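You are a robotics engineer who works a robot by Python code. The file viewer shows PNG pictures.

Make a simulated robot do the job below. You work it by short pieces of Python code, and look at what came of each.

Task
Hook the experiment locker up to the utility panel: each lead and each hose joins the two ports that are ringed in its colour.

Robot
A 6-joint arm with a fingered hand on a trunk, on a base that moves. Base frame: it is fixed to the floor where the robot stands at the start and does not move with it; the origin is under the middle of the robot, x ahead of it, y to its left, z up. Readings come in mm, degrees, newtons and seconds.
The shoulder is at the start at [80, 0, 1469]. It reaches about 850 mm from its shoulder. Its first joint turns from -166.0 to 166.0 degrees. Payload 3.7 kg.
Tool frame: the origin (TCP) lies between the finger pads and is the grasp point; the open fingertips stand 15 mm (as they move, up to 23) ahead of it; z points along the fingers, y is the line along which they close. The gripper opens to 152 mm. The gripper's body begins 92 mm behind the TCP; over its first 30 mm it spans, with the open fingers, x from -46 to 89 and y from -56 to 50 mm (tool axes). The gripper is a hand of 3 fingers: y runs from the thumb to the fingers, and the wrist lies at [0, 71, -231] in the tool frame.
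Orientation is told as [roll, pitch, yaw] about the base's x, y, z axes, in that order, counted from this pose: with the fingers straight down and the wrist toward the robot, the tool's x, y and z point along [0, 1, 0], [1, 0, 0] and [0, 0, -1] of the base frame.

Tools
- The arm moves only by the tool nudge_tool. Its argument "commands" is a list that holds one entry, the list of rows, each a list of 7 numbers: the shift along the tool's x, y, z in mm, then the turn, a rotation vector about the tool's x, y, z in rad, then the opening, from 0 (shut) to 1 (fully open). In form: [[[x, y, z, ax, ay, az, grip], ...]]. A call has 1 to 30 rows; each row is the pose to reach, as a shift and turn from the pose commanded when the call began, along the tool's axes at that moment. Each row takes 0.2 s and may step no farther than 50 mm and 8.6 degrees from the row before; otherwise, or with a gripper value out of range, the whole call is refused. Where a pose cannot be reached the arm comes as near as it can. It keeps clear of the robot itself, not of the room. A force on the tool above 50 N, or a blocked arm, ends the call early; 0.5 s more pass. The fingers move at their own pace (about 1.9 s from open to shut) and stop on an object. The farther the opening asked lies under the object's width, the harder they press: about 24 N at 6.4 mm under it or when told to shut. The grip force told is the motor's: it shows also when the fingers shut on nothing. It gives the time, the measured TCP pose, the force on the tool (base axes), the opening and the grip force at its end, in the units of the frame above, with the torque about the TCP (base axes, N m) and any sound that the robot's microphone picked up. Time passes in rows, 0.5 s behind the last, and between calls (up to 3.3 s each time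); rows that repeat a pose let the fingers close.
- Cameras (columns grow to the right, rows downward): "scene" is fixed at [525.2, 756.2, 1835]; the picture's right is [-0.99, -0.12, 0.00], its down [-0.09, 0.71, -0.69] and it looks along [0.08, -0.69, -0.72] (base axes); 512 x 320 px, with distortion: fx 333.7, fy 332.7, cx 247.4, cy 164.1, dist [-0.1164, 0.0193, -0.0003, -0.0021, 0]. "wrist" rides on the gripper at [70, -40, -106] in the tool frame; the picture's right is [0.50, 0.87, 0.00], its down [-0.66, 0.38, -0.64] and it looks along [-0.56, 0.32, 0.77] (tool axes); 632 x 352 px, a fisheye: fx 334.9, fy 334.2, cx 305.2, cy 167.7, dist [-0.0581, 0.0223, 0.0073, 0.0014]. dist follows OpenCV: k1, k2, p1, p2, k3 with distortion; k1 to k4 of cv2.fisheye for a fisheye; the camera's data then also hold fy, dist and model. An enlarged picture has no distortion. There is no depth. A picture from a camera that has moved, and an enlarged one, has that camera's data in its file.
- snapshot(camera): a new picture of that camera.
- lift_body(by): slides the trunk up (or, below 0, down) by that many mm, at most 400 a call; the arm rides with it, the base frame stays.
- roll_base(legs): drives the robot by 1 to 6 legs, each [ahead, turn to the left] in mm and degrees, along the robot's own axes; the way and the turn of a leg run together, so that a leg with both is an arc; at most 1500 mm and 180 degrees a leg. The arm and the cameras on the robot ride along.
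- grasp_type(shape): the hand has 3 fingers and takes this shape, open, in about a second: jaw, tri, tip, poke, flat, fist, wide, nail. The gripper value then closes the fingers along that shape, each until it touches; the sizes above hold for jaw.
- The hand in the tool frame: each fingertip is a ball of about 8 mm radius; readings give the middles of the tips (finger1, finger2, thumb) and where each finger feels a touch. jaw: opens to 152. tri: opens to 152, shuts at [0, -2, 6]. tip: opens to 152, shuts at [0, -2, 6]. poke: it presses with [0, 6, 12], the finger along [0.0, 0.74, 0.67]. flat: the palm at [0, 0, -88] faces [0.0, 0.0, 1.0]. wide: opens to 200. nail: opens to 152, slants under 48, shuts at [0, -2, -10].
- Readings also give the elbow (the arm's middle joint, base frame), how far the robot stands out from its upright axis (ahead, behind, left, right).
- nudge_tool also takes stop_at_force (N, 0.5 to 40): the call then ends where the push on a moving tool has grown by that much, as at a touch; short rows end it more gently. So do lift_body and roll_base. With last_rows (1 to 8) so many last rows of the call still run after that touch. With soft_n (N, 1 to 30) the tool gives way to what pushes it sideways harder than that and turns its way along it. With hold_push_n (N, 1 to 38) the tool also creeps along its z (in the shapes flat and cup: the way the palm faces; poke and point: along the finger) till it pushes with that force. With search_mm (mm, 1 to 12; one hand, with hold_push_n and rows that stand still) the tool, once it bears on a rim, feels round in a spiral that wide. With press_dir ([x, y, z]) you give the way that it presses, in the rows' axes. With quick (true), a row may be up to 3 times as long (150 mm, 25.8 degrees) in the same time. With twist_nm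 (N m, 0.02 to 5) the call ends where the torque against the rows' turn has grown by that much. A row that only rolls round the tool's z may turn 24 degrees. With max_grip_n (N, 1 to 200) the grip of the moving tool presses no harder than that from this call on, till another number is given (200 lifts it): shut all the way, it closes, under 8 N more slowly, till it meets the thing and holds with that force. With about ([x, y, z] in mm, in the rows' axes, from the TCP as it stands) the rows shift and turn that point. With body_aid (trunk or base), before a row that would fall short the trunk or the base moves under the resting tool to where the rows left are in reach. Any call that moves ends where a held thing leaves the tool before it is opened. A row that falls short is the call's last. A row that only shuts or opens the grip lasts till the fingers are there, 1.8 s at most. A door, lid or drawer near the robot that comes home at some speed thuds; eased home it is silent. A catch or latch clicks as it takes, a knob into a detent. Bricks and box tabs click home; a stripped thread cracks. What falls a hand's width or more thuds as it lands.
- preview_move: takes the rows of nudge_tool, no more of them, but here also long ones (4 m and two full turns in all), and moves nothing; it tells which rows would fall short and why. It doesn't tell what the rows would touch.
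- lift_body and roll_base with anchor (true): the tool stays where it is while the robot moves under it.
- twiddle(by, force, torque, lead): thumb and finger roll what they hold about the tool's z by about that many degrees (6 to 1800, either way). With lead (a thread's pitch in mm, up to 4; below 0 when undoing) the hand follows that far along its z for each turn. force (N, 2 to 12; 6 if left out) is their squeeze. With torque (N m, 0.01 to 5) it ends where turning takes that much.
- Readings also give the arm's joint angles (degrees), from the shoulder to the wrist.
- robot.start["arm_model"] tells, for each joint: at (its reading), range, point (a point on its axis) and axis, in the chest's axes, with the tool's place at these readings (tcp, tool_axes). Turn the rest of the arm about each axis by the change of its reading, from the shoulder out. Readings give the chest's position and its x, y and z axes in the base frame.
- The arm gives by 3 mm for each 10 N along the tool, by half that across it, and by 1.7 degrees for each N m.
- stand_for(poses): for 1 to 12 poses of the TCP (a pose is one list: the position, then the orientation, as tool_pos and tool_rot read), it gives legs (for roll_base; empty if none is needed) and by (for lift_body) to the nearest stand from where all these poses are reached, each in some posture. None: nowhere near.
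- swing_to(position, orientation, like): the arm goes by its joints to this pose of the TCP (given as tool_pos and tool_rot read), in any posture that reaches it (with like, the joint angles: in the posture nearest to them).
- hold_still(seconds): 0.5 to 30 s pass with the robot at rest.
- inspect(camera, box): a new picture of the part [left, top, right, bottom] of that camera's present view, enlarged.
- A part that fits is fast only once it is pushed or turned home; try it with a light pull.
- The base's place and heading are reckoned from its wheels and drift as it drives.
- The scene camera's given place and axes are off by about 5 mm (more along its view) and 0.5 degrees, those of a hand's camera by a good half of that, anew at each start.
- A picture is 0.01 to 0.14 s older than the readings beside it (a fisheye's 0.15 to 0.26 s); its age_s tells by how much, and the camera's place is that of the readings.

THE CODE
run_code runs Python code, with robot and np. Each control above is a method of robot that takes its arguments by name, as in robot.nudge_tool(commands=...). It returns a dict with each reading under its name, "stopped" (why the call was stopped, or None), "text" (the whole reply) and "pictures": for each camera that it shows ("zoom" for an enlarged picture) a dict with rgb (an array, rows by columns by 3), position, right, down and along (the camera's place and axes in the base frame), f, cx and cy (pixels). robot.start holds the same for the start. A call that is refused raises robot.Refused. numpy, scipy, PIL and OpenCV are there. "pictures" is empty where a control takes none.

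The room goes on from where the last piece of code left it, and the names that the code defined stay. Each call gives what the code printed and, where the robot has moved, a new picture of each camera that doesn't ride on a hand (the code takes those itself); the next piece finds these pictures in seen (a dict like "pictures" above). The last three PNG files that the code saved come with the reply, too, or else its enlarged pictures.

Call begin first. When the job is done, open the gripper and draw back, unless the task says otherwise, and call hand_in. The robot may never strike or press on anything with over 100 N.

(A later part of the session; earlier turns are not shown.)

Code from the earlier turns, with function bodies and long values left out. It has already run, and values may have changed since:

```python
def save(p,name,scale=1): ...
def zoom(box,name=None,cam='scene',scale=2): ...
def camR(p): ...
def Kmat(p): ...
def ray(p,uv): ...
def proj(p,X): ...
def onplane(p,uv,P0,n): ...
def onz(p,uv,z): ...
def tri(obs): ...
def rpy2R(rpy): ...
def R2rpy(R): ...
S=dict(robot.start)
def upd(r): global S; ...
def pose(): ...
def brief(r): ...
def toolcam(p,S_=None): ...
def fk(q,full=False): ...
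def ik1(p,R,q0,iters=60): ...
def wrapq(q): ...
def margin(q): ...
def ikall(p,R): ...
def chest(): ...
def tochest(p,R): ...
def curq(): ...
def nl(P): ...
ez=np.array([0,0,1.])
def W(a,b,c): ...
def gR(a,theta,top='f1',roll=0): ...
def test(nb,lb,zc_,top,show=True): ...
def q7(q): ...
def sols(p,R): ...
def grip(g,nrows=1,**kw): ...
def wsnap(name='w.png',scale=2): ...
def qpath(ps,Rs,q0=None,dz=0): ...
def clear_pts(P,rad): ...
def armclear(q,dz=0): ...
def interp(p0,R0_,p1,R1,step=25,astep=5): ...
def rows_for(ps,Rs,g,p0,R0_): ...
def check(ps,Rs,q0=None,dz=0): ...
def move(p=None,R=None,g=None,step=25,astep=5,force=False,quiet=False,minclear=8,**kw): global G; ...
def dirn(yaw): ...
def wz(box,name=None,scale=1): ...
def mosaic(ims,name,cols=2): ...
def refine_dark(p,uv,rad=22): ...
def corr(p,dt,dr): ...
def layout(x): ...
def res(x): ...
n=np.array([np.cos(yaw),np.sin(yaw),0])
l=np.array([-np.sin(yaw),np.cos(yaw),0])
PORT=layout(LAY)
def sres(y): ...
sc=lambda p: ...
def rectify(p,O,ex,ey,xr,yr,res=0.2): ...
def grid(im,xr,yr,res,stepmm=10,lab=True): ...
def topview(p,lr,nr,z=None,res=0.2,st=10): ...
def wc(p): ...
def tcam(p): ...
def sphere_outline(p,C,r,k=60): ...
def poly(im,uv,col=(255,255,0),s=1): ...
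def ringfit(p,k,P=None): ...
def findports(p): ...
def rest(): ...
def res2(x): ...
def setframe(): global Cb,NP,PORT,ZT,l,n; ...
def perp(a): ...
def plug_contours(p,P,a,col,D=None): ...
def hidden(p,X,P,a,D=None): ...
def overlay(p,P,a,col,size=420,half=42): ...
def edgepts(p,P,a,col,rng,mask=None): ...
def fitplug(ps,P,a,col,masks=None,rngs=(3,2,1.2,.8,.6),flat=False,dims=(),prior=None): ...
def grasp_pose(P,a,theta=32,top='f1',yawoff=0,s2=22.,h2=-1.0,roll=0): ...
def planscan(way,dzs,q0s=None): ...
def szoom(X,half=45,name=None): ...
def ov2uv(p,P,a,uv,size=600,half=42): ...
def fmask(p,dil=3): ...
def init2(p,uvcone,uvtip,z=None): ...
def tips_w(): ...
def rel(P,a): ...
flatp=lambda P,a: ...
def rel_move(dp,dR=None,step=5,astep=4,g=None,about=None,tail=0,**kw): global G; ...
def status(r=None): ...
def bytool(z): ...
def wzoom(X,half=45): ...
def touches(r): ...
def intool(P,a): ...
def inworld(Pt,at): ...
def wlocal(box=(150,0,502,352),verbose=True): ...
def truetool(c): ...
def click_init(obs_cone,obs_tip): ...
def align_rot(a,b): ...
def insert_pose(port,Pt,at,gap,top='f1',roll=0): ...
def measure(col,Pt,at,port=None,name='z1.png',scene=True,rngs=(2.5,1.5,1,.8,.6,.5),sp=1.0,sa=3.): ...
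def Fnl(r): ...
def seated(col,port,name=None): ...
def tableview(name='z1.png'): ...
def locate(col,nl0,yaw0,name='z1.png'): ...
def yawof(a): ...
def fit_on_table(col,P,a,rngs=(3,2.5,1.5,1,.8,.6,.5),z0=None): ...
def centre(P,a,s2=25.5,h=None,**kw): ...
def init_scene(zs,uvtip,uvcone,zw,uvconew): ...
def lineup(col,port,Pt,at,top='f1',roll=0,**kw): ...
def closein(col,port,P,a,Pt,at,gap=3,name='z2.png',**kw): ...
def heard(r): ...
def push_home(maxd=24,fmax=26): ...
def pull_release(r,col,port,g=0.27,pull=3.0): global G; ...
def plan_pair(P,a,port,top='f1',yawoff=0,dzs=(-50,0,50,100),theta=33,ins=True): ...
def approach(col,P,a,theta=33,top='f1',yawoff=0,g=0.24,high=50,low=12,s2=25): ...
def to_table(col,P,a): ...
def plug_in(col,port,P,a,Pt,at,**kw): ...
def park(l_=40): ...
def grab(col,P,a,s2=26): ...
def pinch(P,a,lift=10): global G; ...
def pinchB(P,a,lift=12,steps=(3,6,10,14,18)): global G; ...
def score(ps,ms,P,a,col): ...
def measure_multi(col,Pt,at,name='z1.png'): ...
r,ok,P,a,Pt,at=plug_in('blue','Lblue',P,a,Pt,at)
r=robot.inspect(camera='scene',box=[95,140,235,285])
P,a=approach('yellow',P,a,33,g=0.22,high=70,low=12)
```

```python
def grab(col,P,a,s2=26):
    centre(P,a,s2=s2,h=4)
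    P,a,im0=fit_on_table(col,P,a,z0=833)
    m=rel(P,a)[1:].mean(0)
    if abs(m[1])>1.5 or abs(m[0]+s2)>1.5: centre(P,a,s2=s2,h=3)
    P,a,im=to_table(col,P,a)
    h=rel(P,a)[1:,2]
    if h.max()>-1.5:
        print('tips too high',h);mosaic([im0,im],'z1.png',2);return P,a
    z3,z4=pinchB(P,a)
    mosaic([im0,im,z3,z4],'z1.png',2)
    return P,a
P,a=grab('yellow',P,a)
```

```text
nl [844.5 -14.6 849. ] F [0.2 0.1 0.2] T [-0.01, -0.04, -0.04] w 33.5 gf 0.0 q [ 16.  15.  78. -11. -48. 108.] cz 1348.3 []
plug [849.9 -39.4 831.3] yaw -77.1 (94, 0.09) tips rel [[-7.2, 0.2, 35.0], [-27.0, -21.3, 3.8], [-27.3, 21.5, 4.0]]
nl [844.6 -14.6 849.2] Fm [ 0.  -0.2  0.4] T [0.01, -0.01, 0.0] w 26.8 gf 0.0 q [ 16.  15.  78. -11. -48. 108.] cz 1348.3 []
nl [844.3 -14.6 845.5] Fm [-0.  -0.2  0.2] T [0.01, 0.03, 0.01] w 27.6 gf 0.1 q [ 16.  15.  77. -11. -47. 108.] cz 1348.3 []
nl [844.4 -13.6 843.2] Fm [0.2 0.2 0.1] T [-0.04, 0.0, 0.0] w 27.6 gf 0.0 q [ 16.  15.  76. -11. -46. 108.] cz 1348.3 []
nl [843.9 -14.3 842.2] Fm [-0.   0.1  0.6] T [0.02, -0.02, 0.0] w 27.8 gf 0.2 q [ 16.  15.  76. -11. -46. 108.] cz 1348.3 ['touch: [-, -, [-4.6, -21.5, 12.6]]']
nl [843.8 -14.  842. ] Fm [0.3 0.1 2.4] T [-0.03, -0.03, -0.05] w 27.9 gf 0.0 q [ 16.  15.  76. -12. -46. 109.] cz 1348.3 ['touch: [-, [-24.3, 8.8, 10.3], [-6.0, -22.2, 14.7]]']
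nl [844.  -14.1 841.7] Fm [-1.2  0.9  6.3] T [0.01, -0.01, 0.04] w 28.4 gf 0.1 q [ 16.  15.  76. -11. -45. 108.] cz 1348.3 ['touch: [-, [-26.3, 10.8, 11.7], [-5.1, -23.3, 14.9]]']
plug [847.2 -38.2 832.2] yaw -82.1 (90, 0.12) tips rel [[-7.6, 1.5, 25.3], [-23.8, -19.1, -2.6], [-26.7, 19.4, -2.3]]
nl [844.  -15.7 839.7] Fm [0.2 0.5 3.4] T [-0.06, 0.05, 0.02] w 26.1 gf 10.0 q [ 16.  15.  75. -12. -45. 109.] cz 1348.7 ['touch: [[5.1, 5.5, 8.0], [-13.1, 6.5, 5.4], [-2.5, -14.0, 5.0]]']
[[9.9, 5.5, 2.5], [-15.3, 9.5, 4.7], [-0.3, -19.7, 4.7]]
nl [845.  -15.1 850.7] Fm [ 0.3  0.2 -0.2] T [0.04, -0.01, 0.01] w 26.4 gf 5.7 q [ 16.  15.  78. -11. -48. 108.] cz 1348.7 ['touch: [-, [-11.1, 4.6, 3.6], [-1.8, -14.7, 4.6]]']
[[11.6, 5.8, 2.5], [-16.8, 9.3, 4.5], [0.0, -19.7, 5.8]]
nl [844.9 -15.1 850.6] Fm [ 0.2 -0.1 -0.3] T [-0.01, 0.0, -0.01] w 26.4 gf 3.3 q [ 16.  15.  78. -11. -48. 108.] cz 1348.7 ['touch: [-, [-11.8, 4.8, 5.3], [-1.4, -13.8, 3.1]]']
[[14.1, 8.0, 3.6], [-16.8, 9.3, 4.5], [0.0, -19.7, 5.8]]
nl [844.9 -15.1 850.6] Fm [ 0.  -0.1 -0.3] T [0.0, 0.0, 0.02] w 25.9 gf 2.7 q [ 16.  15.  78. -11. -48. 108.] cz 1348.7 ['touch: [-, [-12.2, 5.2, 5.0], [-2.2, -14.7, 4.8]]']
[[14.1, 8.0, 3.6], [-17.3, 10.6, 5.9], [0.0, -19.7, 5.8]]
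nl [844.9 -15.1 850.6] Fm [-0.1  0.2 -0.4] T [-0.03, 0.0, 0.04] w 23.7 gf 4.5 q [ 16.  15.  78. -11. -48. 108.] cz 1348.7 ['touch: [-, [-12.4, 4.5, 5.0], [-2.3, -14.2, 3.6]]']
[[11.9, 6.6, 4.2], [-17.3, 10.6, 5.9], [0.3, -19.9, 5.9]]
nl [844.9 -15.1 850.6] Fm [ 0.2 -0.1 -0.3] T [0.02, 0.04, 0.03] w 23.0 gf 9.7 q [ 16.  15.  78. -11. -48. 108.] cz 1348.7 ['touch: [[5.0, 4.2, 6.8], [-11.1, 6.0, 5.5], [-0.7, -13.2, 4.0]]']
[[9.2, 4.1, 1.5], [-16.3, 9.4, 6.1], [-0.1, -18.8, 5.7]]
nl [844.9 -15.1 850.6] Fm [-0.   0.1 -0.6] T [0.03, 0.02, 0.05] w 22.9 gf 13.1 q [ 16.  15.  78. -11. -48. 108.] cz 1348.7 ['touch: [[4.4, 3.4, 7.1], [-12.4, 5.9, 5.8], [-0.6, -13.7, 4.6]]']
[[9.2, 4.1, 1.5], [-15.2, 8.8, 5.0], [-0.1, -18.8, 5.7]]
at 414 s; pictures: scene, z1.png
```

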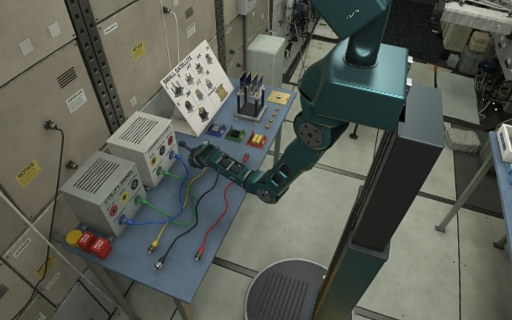

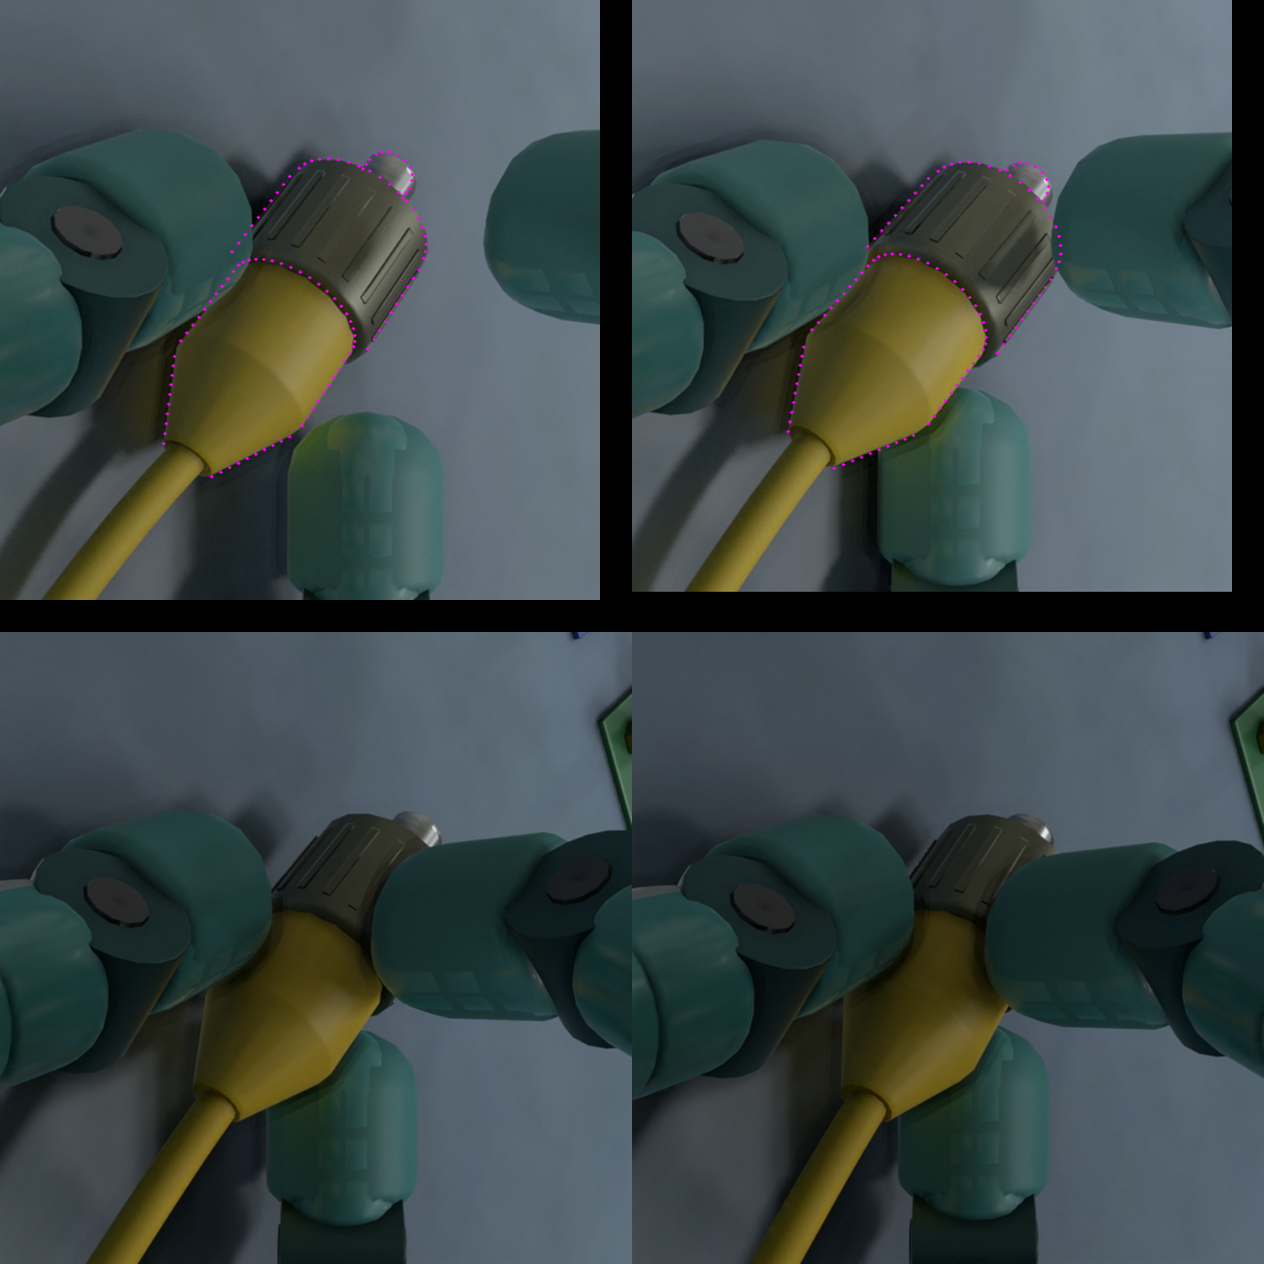

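```python
r=upd(robot.lift_body(by=55));status(r)
move(W(835,70,945),gR(dirn(-35),30),step=15)
move(W(865,200,970),gR(dirn(30),24),step=15)
r=grip(0.0,4,max_grip_n=20);status(r);rest()
P,a,Pt,at=measure_multi('yellow',Pt,at)
```

```text
nl [845.5 -14.4 904.1] F [ 0.2  0.1 -0.1] T [0.0, 0.0, 0.02] w 22.1 gf 12.4 q [ 16.  15.  78. -11. -48. 108.] cz 1401.8 ['touch: [[4.5, 4.7, 6.8], [-12.0, 6.6, 5.0], [-0.5, -13.2, 4.5]]']
nl [832.5  69.2 946.3] F [ 0.3 -1.  -0.1] T [0.01, 0.02, -0.01] w 22.1 gf 12.2 q [ 24.   0. 104.  30. -66.  49.] cz 1401.8 ['touch: [[3.5, 3.5, 6.8], [-11.9, 5.9, 5.6], [-0.1, -13.0, 4.0]]']
nl [867.2 200.8 969.5] F [ 0.1 -1.2 -0.3] T [0.04, 0.01, -0.01] w 21.1 gf 12.5 q [  30.   18.   81.   54. -106.   -7.] cz 1401.8 ['touch: [[4.4, 2.3, 5.7], [-11.9, 6.6, 5.6], [-1.0, -12.4, 5.2]]']
nl [866.7 200.8 969.6] Fm [-0.2 -0.2 -0.4] T [0.01, -0.01, -0.01] w 22.5 gf 13.4 q [  30.   18.   81.   54. -106.   -7.] cz 1401.8 ['touch: [[4.3, 3.8, 5.0], [-11.8, 6.1, 4.5], [-0.4, -13.5, 4.1]]']
ports ['Lblack', 'Lred'] shift [-0.4  0.4  0.1] [-0.03, 0.0, -0.02] res 0.06
58 [(np.int64(57), np.int64(54)), (np.int64(53), np.int64(76))] [ 2.7  3.1 27.3] [33.8 21.  91.8]
58 [(np.int64(57), np.int64(54)), (np.int64(53), np.int64(77))] [ 2.8  3.1 27.4] [34.1 20.9 91.7]
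55 [(np.int64(57), np.int64(54)), (np.int64(50), np.int64(76))] [ 2.8  3.3 27.3] [34.2 21.2 91.6]
54 [(np.int64(56), np.int64(54)), (np.int64(50), np.int64(76))] [ 2.8  3.2 27.3] [34.1 21.1 91.6]
at 422 s; pictures: scene, z1.png
```

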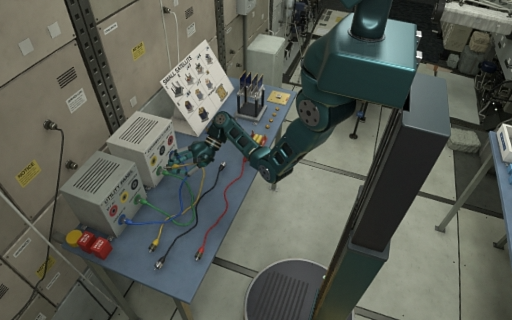

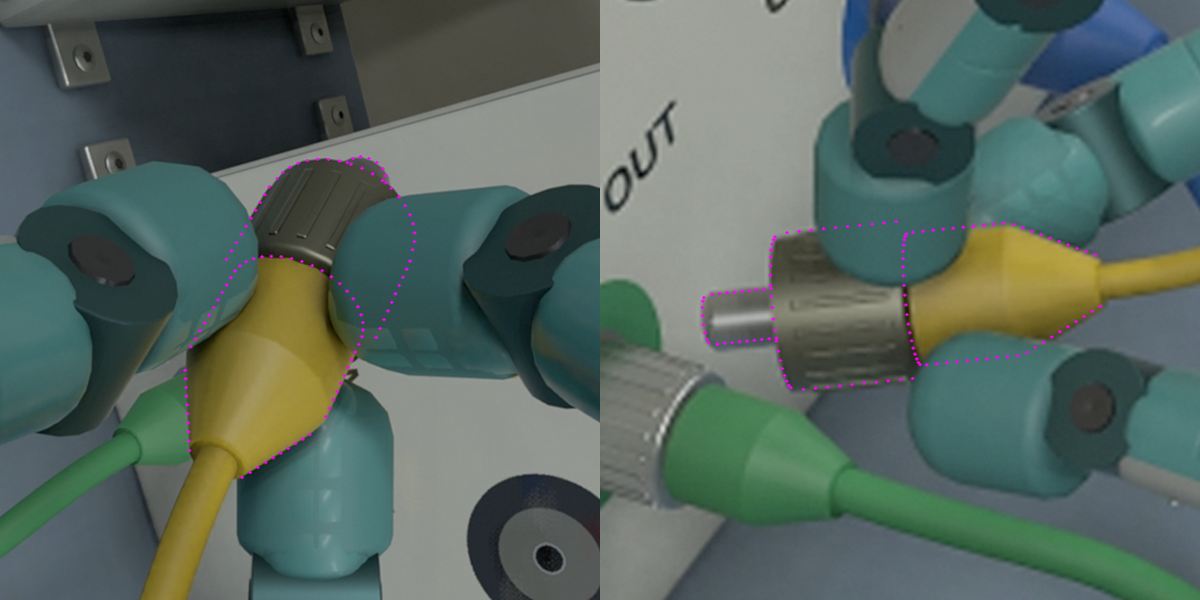

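```python
P,a,Pt,at=lineup('yellow','Lyellow',Pt,at)
P,a,Pt,at=closein('yellow','Lyellow',P,a,Pt,at)
```

```text
nl [893.2 187.6 959. ] F [-0.1  0.2 -0.6] T [0.01, -0.02, -0.04] w 22.6 gf 14.0 q [ 21.   7.  93.  49. -78.  16.] cz 1401.8 ['touch: [[5.8, 2.5, 4.7], [-11.5, 6.2, 5.3], [-1.0, -12.5, 3.8]]']
nl [916.1 190.3 948.8] F [ 0.3 -0.   0.3] T [0.01, 0.02, -0.01] w 23.3 gf 13.7 q [ 20.  11.  86.  48. -75.  15.] cz 1401.8 ['touch: [[5.2, 2.9, 4.9], [-12.0, 6.3, 4.4], [-1.6, -12.5, 4.1]]']
ports ['Lyellow', 'Lblack', 'Lred'] shift [ 0.2 -0.3  0.5] [-0.02, 0.08, -0.01] res 0.1
plug [943.4 189.1 941.3] [100.    1.1  -1.6] (124, 0.05) in hand [ 2.5  2.9 27.9] [33.1 19.7 92.3]
tip-port [-12.    1.3  -1.7] face-port [-22.8   1.2  -1.5]
nl [925.3 189.1 949.5] Fm [-0.1  0.3 -0.1] T [0.02, 0.0, -0.01] w 22.9 gf 13.8 q [ 19.  12.  85.  48. -72.  14.] cz 1401.8 ['touch: [[3.5, 3.3, 4.8], [-11.5, 6.1, 5.0], [-1.0, -12.6, 4.3]]']
ports ['Lyellow', 'Lblack', 'Lred'] shift [0.2 0.1 0.9] [0.02, 0.07, 0.01] res 0.03
plug [952.7 188.  943.7] [100.    0.    1.6] (126, 0.03) in hand [ 2.8  3.  27.6] [34.2 20.1 91.8]
tip-port [-2.7  0.2  1.1] face-port [-13.5   0.2   0.9]
at 427 s; pictures: scene, z1.png, z2.png
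```

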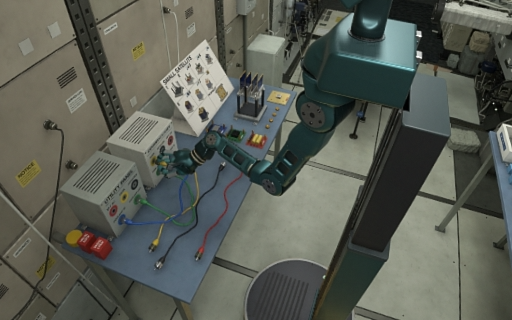

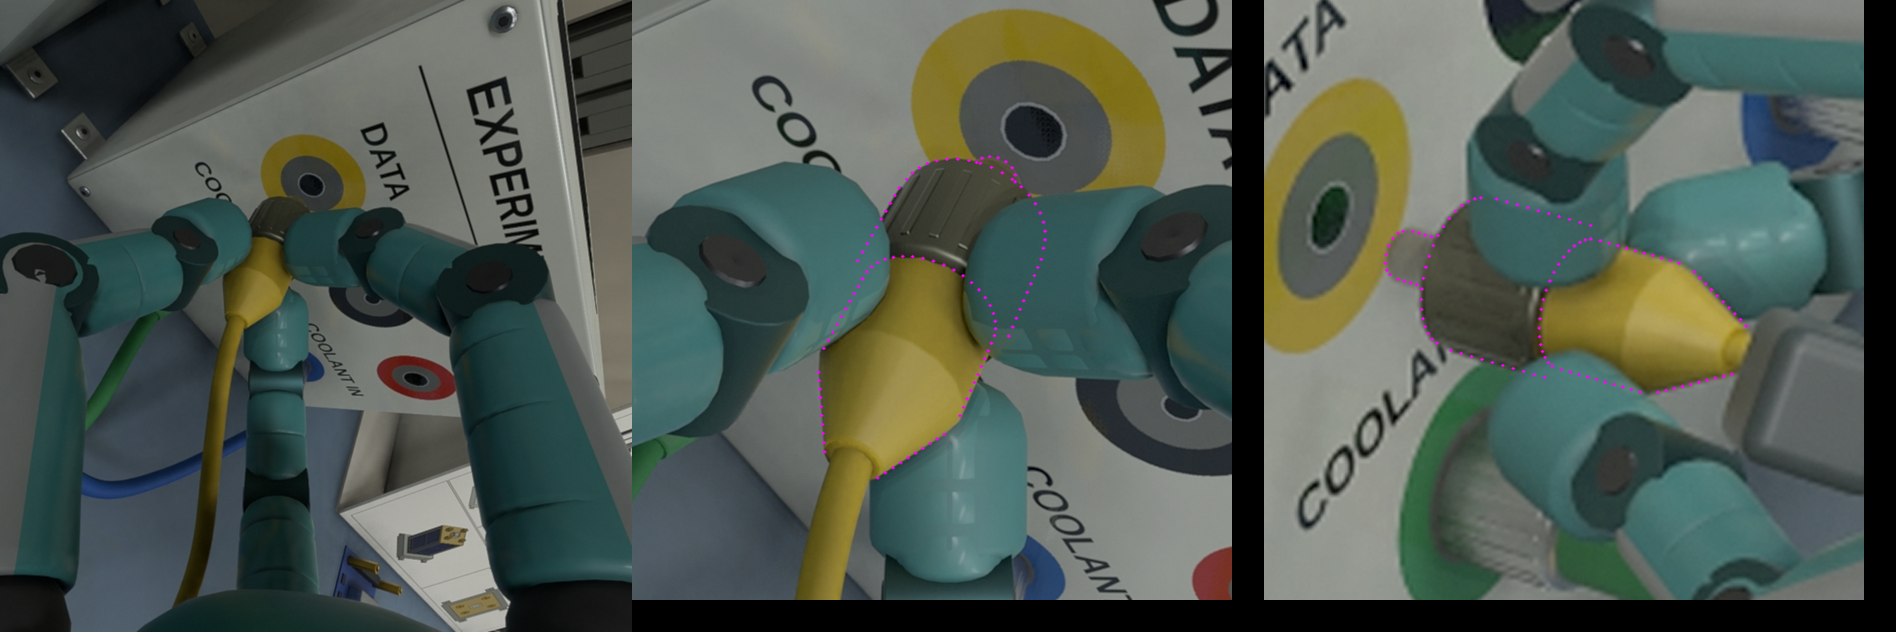

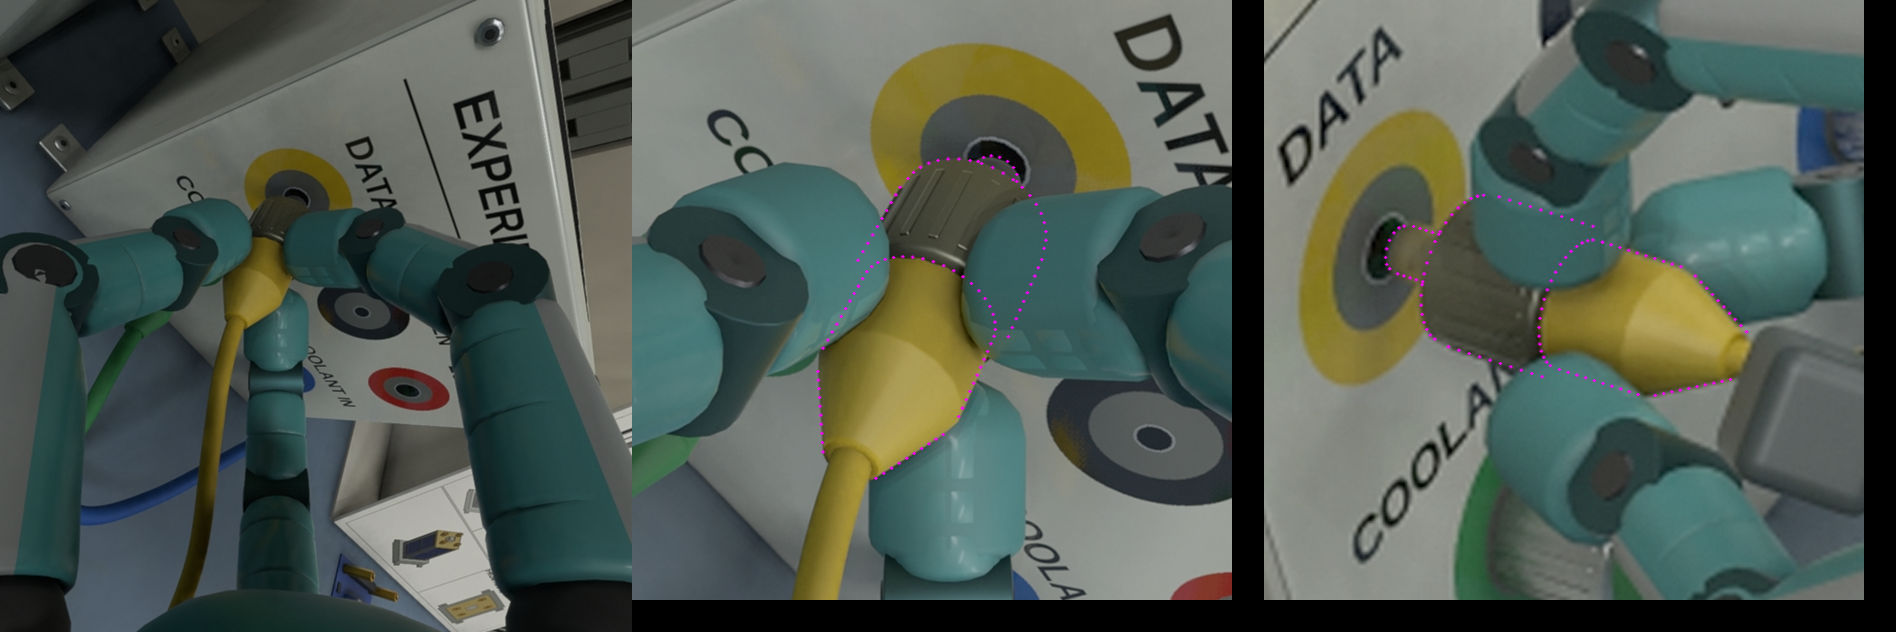

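```python
r,ok,P,a,Pt,at=plug_in('yellow','Lyellow',P,a,Pt,at)
if ok: pull_release(r,'yellow','Lyellow')
else: mosaic([seated('yellow','Lyellow')],'z2.png',1)
```

```text
nl [927.5 187.6 950.2] F [-0.7  0.4  0. ] T [-0.03, 0.0, 0.01] w 22.6 gf 14.4 q [ 19.  12.  84.  49. -72.  14.] cz 1401.8 ['touch: [[5.1, 2.6, 5.2], [-12.0, 5.8, 5.3], [-0.7, -13.9, 4.1]]']
nl [932.2 188.1 950.5] F [-1.6 -0.1 -0.9] T [-0.01, 0.01, 0.0] w 23.4 gf 19.9 q [ 19.  13.  83.  48. -72.  15.] cz 1403.2 ['touch: [[4.3, 3.4, 4.5], [-11.5, 6.2, 4.0], [-0.4, -13.2, 4.1]]', "stopped in row 10: the force on the tool changed by as much as was asked; the commanded pose now lies on the row's line, as far along as the tool got"]
nl [932.2 187.9 950.1] Fm [-3.1  0.  -0. ] T [0.04, 0.0, 0.0] w 23.2 gf 20.2 q [ 19.  13.  83.  49. -72.  14.] cz 1403.2 ['touch: [[5.3, 2.9, 5.9], [-11.7, 6.0, 4.5], [-0.9, -13.5, 4.1]]']
ports ['Lyellow', 'Lblack', 'Lred'] shift [-0.5  1.5  0.5] [-0.02, 0.01, 0.01] res 0.03
plug [958.8 188.3 943.3] [100.    1.9   1.3] (110, 0.05) in hand [ 2.4  2.7 27.8] [34.6 18.5 92. ]
tip-port [3.4 0.6 0.6] face-port [-7.4  0.4  0.5]
nl [932.9 188.4 950.3] Fm [-5.2  0.8  0.1] T [0.02, 0.03, 0.0] w 23.2 gf 20.0 q [ 19.  14.  82.  49. -72.  14.] cz 1403.2 ['touch: [[5.4, 2.6, 4.6], [-12.3, 5.5, 4.2], [-0.6, -12.9, 4.1]]']
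nl [934.1 188.8 951.9] Fm [-7.7  0.4  0.8] T [0.02, 0.01, 0.04] w 23.1 gf 19.7 q [ 18.  14.  82.  49. -72.  14.] cz 1402.9 ['touch: [[5.4, 3.0, 5.8], [-11.9, 6.1, 4.5], [-0.6, -12.7, 3.9]]']
nl [936.  189.1 951.3] Fm [-11.3   0.7   1.5] T [0.01, 0.04, 0.02] w 24.4 gf 19.9 q [ 18.  14.  81.  49. -72.  14.] cz 1402.6 ['touch: [[5.1, 2.5, 6.0], [-12.1, 5.9, 3.9], [-1.1, -13.0, 3.4]]']
nl [937.9 188.1 949.4] Fm [-15.    0.2   1.6] T [0.0, 0.06, 0.02] w 24.7 gf 19.4 q [ 18.  15.  81.  48. -71.  14.] cz 1400.9 ['touch: [[5.2, 2.0, 6.2], [-12.2, 5.9, 3.6], [-1.5, -14.1, 3.9]]']
nl [940.  188.8 950.2] Fm [-12.4  -0.1   0.4] T [0.02, 0.06, 0.01] w 24.7 gf 20.1 q [ 18.  15.  80.  48. -71.  14.] cz 1402.3 ['touch: [[4.8, 3.4, 6.7], [-12.4, 5.7, 4.0], [-1.0, -13.5, 3.8]]', 'heard: snap']
nl [939.6 188.8 950. ] Fm [-5.2  0.2 -0.5] T [0.0, 0.0, 0.04] w 24.5 gf 20.2 q [ 18.  15.  81.  48. -71.  14.] cz 1402.7 ['touch: [[4.3, 2.5, 6.2], [-11.5, 5.7, 4.3], [-1.1, -13.2, 3.8]]']
nl [938.5 189.1 951.6] Fm [ 4.4  0.5 -1.3] T [0.02, -0.05, 0.0] w 22.8 gf 20.4 q [ 18.  14.  82.  49. -72.  14.] cz 1401.7 ['touch: [[3.7, 3.0, 4.8], [-12.1, 5.9, 3.8], [-1.3, -12.9, 3.9]]']
Lyellow face-port [ 1.7  0.4 -0. ] [99.4  8.5  6.3] (58, 0.05)
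nl [938.9 188.1 954.5] Fm [ 0.5  0.3 -2.1] T [0.0, 0.02, 0.02] w 41.0 gf 0.1 q [ 18.  14.  82.  48. -72.  15.] cz 1404.5 []
nl [923.2 189.  952.6] F [ 0.6 -0.  -0.3] T [0.0, 0.04, 0.0] w 41.0 gf 0.1 q [ 19.  12.  86.  48. -73.  15.] cz 1404.5 []
nl [903.  187.9 977.5] F [-0.5 -0.1  0.8] T [-0.02, -0.01, -0.02] w 41.0 gf 0.0 q [ 20.   9.  95.  48. -78.  19.] cz 1404.5 []
Lyellow face-port [ 1.6 -0.   0. ] [99.5  8.5  6. ] (96, 0.07)
at 447 s; pictures: scene, z1.png, z2.png
```

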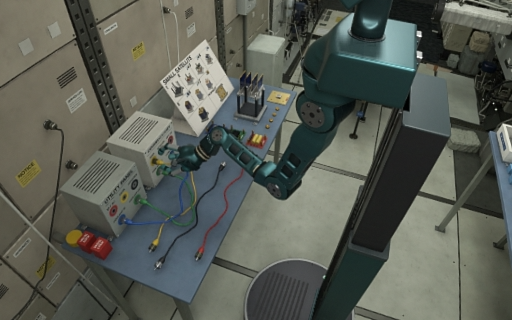

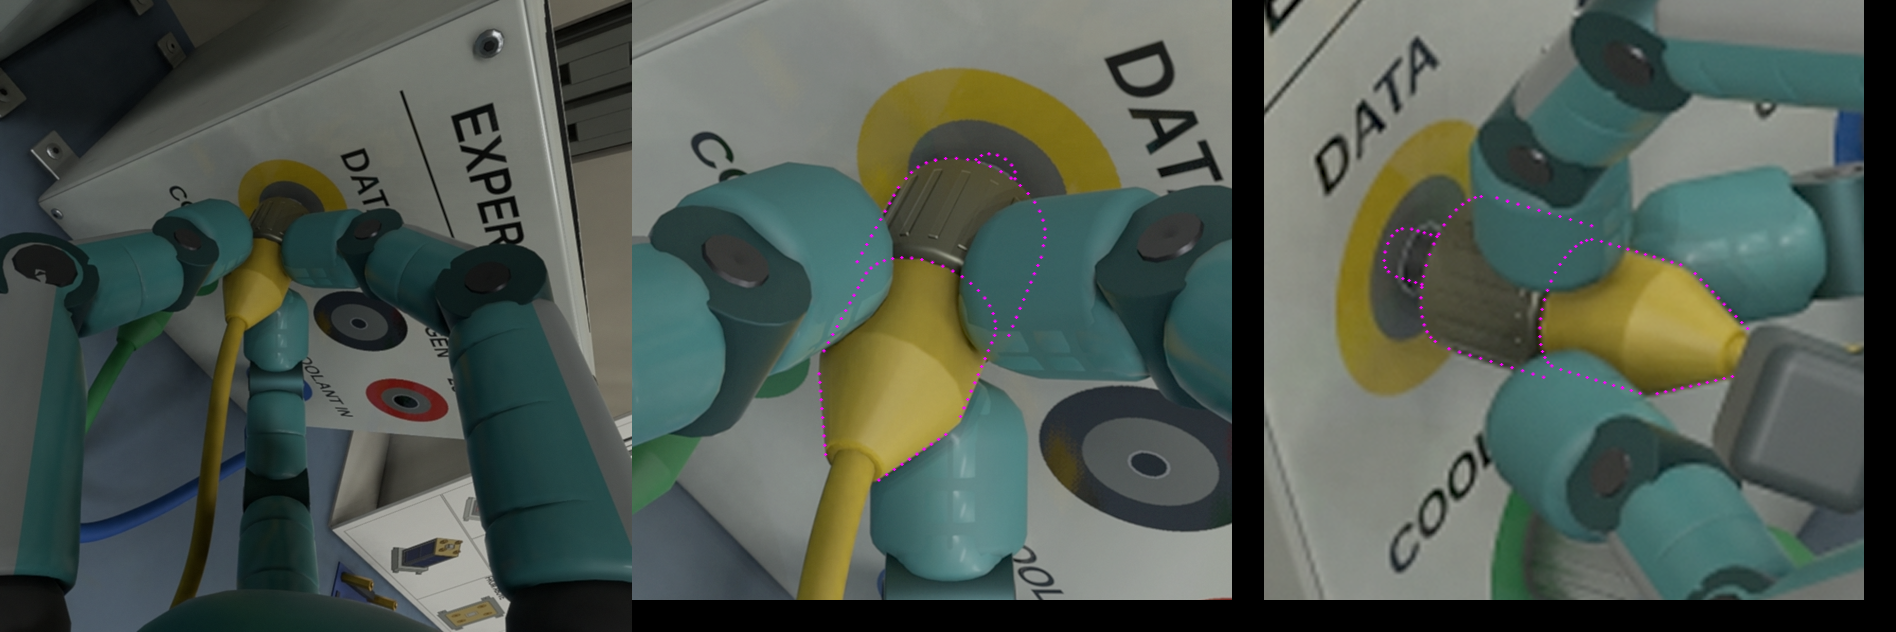

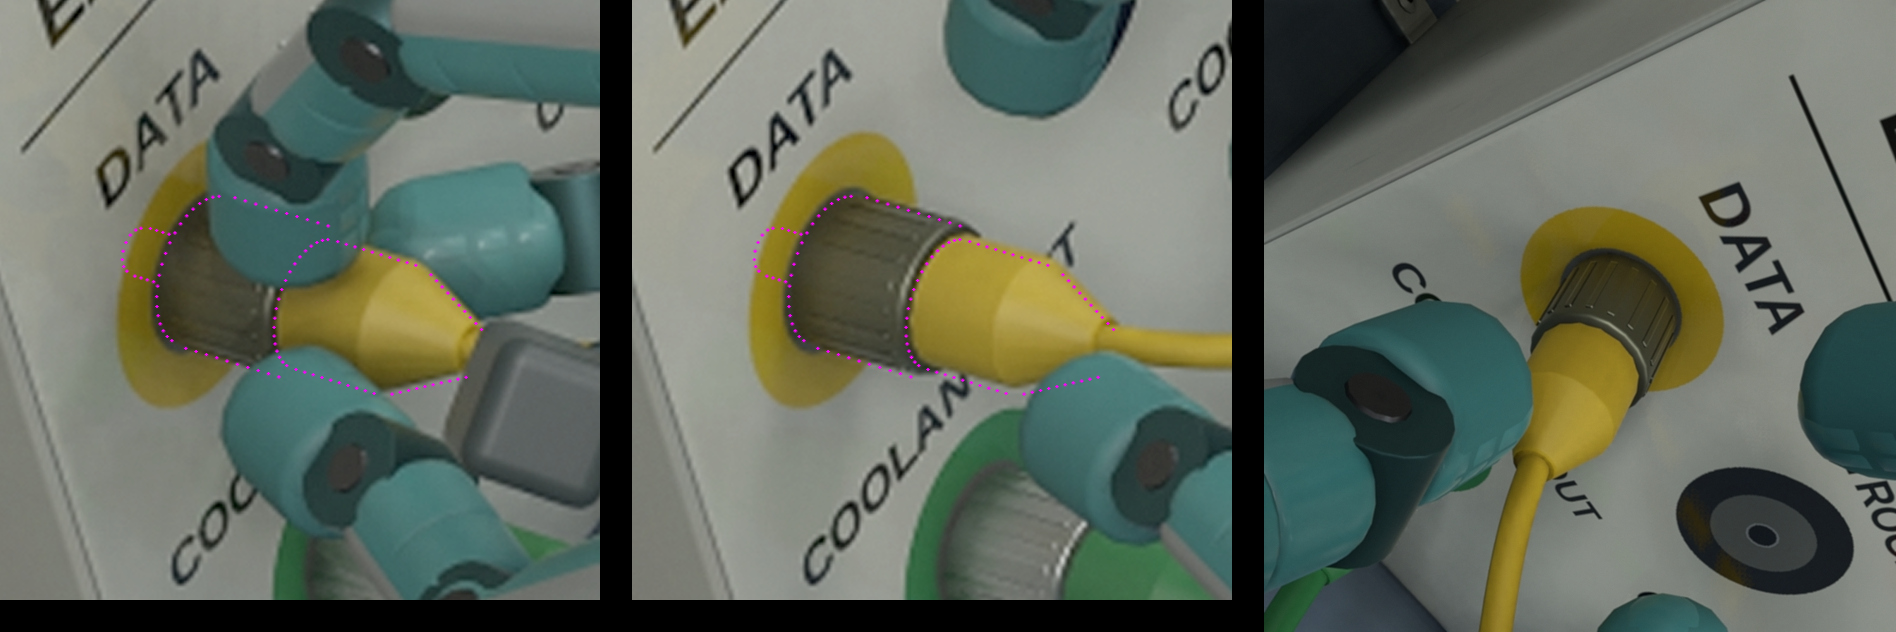

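```python
def park(l_=20):
    t,R=pose()
    move(t+(max(0,1030-t[2])+10)*ez-30*n,R,step=15)
    move(W(830,l_,1060),gR(dirn(-35),33))
    tableview()
park()
PyL,ayL=locate('yellow',(823,475),92,'z2.png');PkL,akL=locate('black',(773,520),97,'z3.png')
for yo in(-10,-18): print('Y',yo);plan_pair(PyL,ayL,'Uyellow','f1',yo,(-20,0,20,40,60),theta=34,ins=False)
```

```text
nl [ 875.3  190.1 1040. ] F [0.3 0.6 0.6] T [-0.01, -0.02, 0.0] w 41.0 gf 0.1 q [ 22.   7. 112.  47. -89.  29.] cz 1404.5 []
nl [ 828.3   16.6 1060.5] F [ 0.1  0.7 -0.9] T [0.02, 0.01, -0.01] w 41.0 gf 0.2 q [ 33.  12. 118.  33. -94.  57.] cz 1404.5 []
yellow [823.2 471.4 835.8] yaw 91.2 (121, 0.1)
black [771.2 520.6 835.8] yaw 97.8 (72, 0.19)
Y -10
cz 1384 [  -2.   36.   45.   36. -110.  -32.] {'ok': False, 'margin': np.float64(-15.3), 'clear': array([240., 173.,  56.,  90.,  35., 101.]), 'qend': array([ -2.,  60., -13.,  34., -82., -52.])} maxstep 21.0
cz 1404 [  -2.   39.   35.   35. -104.  -37.] {'ok': False, 'margin': np.float64(10.9), 'clear': array([271., 184.,  58.,  97.,  42., 108.]), 'qend': array([  -2.,   41.,   28.,   34., -100.,  -40.])} maxstep 21.0
Y -18
cz 1384 [  -2.   29.   57.   40. -110.  -22.] {'ok': True, 'margin': np.float64(5.5), 'clear': array([219., 188.,  81.,  85.,  31.,  97.]), 'qend': array([  -2.,   30.,   54.,   40., -108.,  -24.])} maxstep 12.0
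cz 1404 [  -2.   31.   50.   39. -105.  -26.] {'ok': False, 'margin': np.float64(9.6), 'clear': array([242., 195.,  81.,  86.,  31.,  98.]), 'qend': array([  -2.,   32.,   46.,   39., -103.,  -28.])} maxstep 23.0
cz 1424 [  -2.   33.   42.   38. -100.  -30.] {'ok': False, 'margin': np.float64(-11.3), 'clear': array([268., 198.,  81.,  96.,  41., 106.]), 'qend': array([ -2.,  54.,  -9.,  39., -77., -49.])} maxstep 20.0
cz 1444 [ -2.  37.  29.  38. -93. -36.] {'ok': False, 'margin': np.float64(-12.2), 'clear': array([303., 207.,  84., 112.,  55., 119.]), 'qend': array([ -2.,  44.,  11.,  38., -85., -42.])} maxstep 39.0
at 451 s; pictures: scene, z1.png, z2.png, z3.png
```

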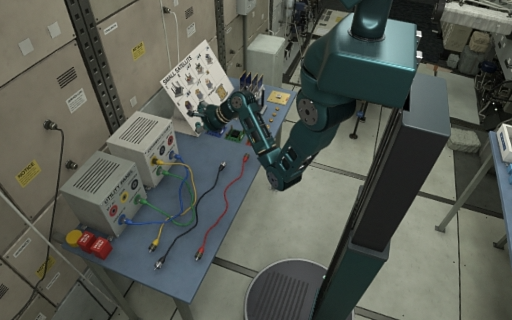

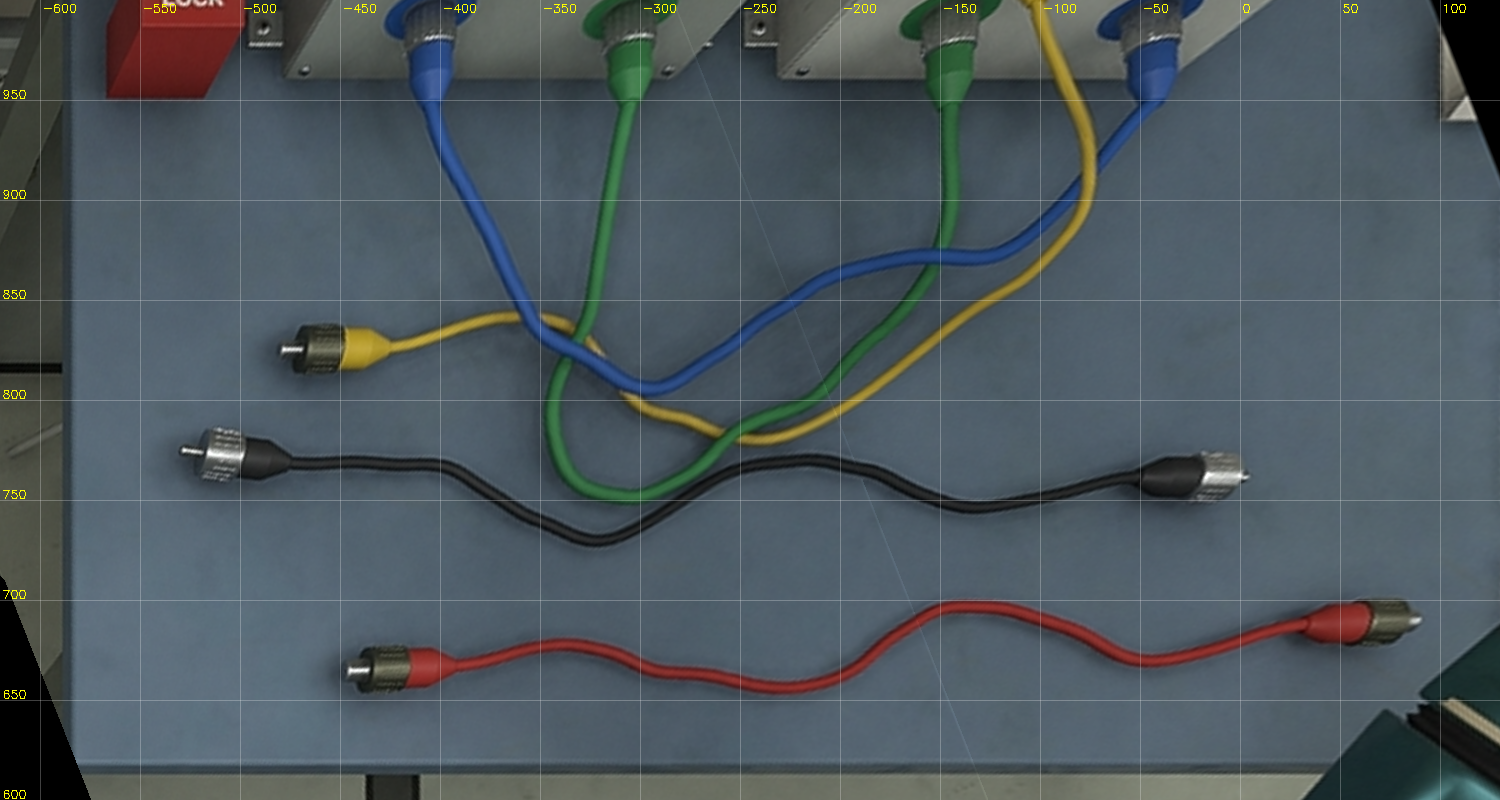

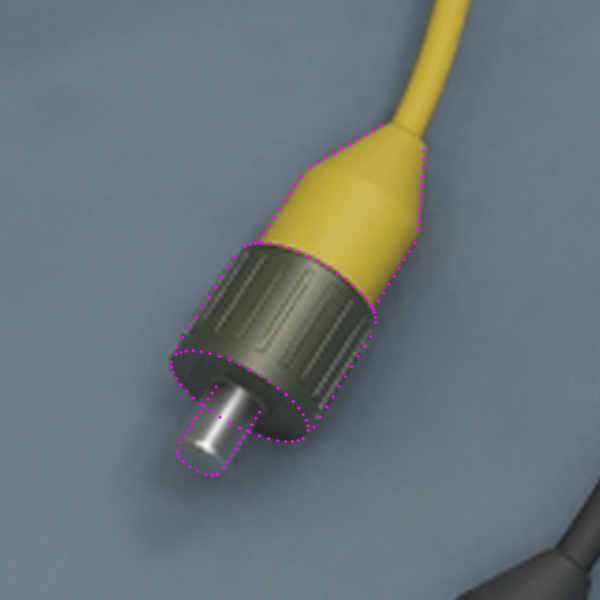

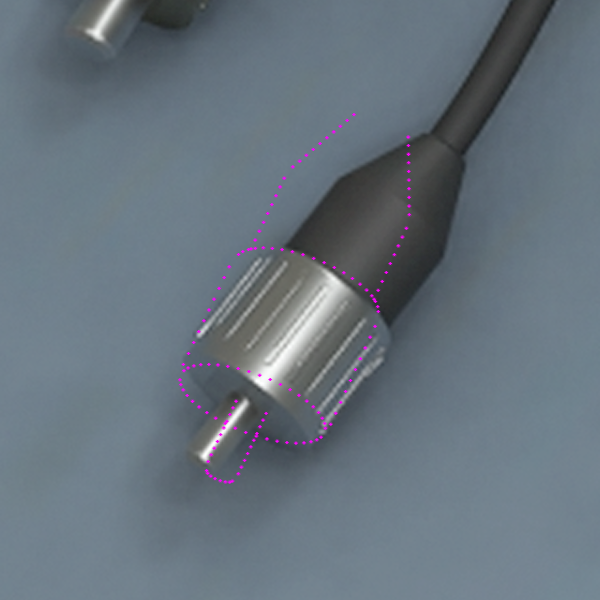

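```python
PkL,akL=locate('black',(773,520),84,'z3.png')
def scan_base(dn,dl,poses):
    c,C=chest();out=[]
    for nm,(p,R) in poses:
        best=[]
        for cz in(1300,1340,1380,1420,1460):
            ms=[]
            for dzp in(0,30):
                cc=np.array([c[0],c[1],cz+4])+dn*n+dl*l
                q,ok=ik1(C.T@(p+dzp*ez-cc),C.T@R,[0,15,80,40 if nm[-1]!='R' else -15,-80,0 if nm[-1]!='R' else 115])
                ms.append(min(margin(q),q[2]-30) if ok else -99)
            best.append(int(min(ms)))
        out.append(f'{nm}{best}')
    print(dn,dl,' '.join(out))
poses=[('yL',grasp_pose(PyL,ayL,34,'f1',-6,25,-3)),('kL',grasp_pose(PkL,akL,34,'f1',-5,25,-3)),('rL',grasp_pose(W(664,439,836),dirn(92),34,'f1',-5,25,-3)),
('kR',grasp_pose(W(762,6,836),dirn(-90),34,'f1',0,25,-3)),('rR',grasp_pose(W(690,-78,836),dirn(-85),34,'f1',0,25,-3))]+[(k,grasp_pose(PORT[k],n,24)) for k in('Ured','Ublack','Lred')]
for dn in(0,60,100,140):
    for dl in(0,-60): scan_base(dn,dl,poses)
print(nl(np.r_[S['robot x, y, heading'][:2],0]))
```

```text
black [772.1 520.8 835.8] yaw 82.9 (123, 0.05)
0 0 yL[-8, 0, -99, -99, -99] kL[-6, 0, 5, 8, -99] rL[-24, -18, -11, -4, 3] kR[40, 42, 37, 30, 20] rR[30, 37, 45, 54, 41] Ured[40, 47, 54, 46, 35] Ublack[31, 38, 44, 51, 42] Lred[17, 21, 26, 29, 14]
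0 -60 yL[-2, -4, -99, -99, -99] kL[0, 5, 12, -3, -99] rL[-17, -11, -5, 1, 9] kR[36, 31, 26, 19, 8] rR[25, 33, 41, 50, 46] Ured[44, 51, 48, 39, 27] Ublack[35, 42, 49, 50, 40] Lred[19, 24, 29, 35, 28]
60 0 yL[-15, -8, -1, -1, -99] kL[-8, -3, 2, 9, 15] rL[-26, -20, -13, -6, 1] kR[29, 36, 40, 34, 25] rR[21, 29, 37, 47, 50] Ured[31, 36, 42, 50, 50] Ublack[25, 31, 37, 45, 53] Lred[10, 15, 20, 25, 30]
60 -60 yL[-9, -2, 4, -99, -99] kL[-1, 3, 9, 16, 7] rL[-17, -12, -5, 0, 8] kR[28, 31, 26, 19, 11] rR[17, 25, 33, 43, 50] Ured[37, 42, 49, 54, 44] Ublack[27, 32, 39, 46, 54] Lred[13, 18, 23, 29, 34]
100 0 yL[-17, -11, -4, 2, -4] kL[-9, -3, 2, 8, 15] rL[-26, -20, -13, -6, 0] kR[22, 30, 38, 36, 28] rR[17, 25, 33, 43, 50] Ured[23, 29, 35, 42, 51] Ublack[17, 23, 30, 37, 46] Lred[6, 10, 15, 20, 26]
100 -60 yL[-11, -5, 1, 8, -99] kL[-1, 3, 9, 16, 23] rL[-16, -11, -4, 1, 8] kR[22, 29, 25, 19, 11] rR[12, 21, 29, 39, 44] Ured[29, 35, 41, 48, 52] Ublack[19, 25, 31, 39, 47] Lred[9, 14, 20, 25, 30]
140 0 yL[-19, -13, -7, 0, 8] kL[-8, -3, 2, 8, 15] rL[-26, -19, -13, -5, 1] kR[17, 25, 33, 38, 31] rR[14, 22, 30, 40, 46] Ured[16, 22, 29, 36, 44] Ublack[10, 16, 23, 31, 39] Lred[2, 6, 11, 16, 21]
140 -60 yL[-12, -6, 0, 6, 14] kL[0, 4, 10, 16, 23] rL[-14, -8, -2, 3, 10] kR[16, 24, 24, 17, 9] rR[9, 17, 26, 36, 39] Ured[23, 28, 35, 42, 51] Ublack[12, 18, 25, 32, 41] Lred[6, 11, 16, 21, 26]
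[296.9 244.5   0. ]
at 451 s; pictures: z3.png
```

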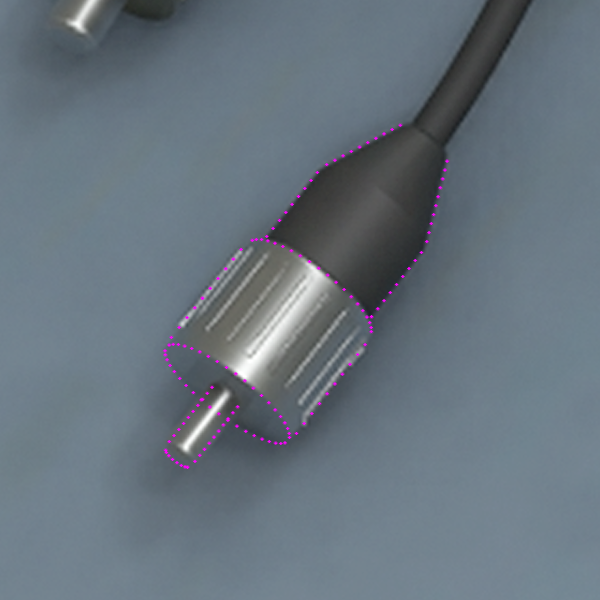

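```python
move(W(810,330,1030),gR(dirn(15),33))
r=upd(robot.lift_body(by=-15));status(r)
move(W(825,440,930),gR(dirn(52),34))
P,a=approach('yellow',PyL,ayL,35,yawoff=-21,g=0.245,high=35,low=14,s2=24)
```

```text
nl [ 808.9  331.7 1027.6] F [-0.3 -0.3  0.3] T [0.0, 0.01, -0.01] w 41.3 gf 0.2 q [   4.    2.  123.   43. -101.   42.] cz 1404.5 []
nl [ 810.3  331.2 1014.7] F [ 1.1  0.3 -0.6] T [0.0, -0.03, -0.01] w 41.3 gf 0.0 q [   4.    2.  123.   44. -101.   42.] cz 1388.7 []
nl [825.6 438.9 926.8] F [ 1.   0.3 -0.6] T [0.02, 0.04, 0.03] w 41.3 gf 0.1 q [  -3.   16.   85.   47. -104.    4.] cz 1388.8 []
nl [824.1 449.7 881.4] F [0.3 0.2 0.8] T [0.04, -0.04, 0.04] w 37.9 gf 0.0 q [  -3.   28.   56.   40. -106.  -21.] cz 1388.7 []
nl [823.6 447.7 871.7] F [ 0.2  0.1 -0.2] T [0.02, 0.03, -0.01] w 37.9 gf 0.1 q [  -3.   28.   53.   40. -104.  -22.] cz 1388.8 []
nl [824.7 450.7 858. ] F [-0.2 -1.5 -0.3] T [-0.01, 0.0, 0.03] w 37.9 gf 0.0 q [  -3.   30.   47.   40. -100.  -25.] cz 1388.8 []
plug [823.1 468.1 834.4] yaw 95.5 (76, 0.13) tips rel [[0.8, -8.4, 41.9], [-28.6, -19.5, 9.1], [-9.8, 23.0, 9.4]]
at 460 s; pictures: scene, z1.png
```

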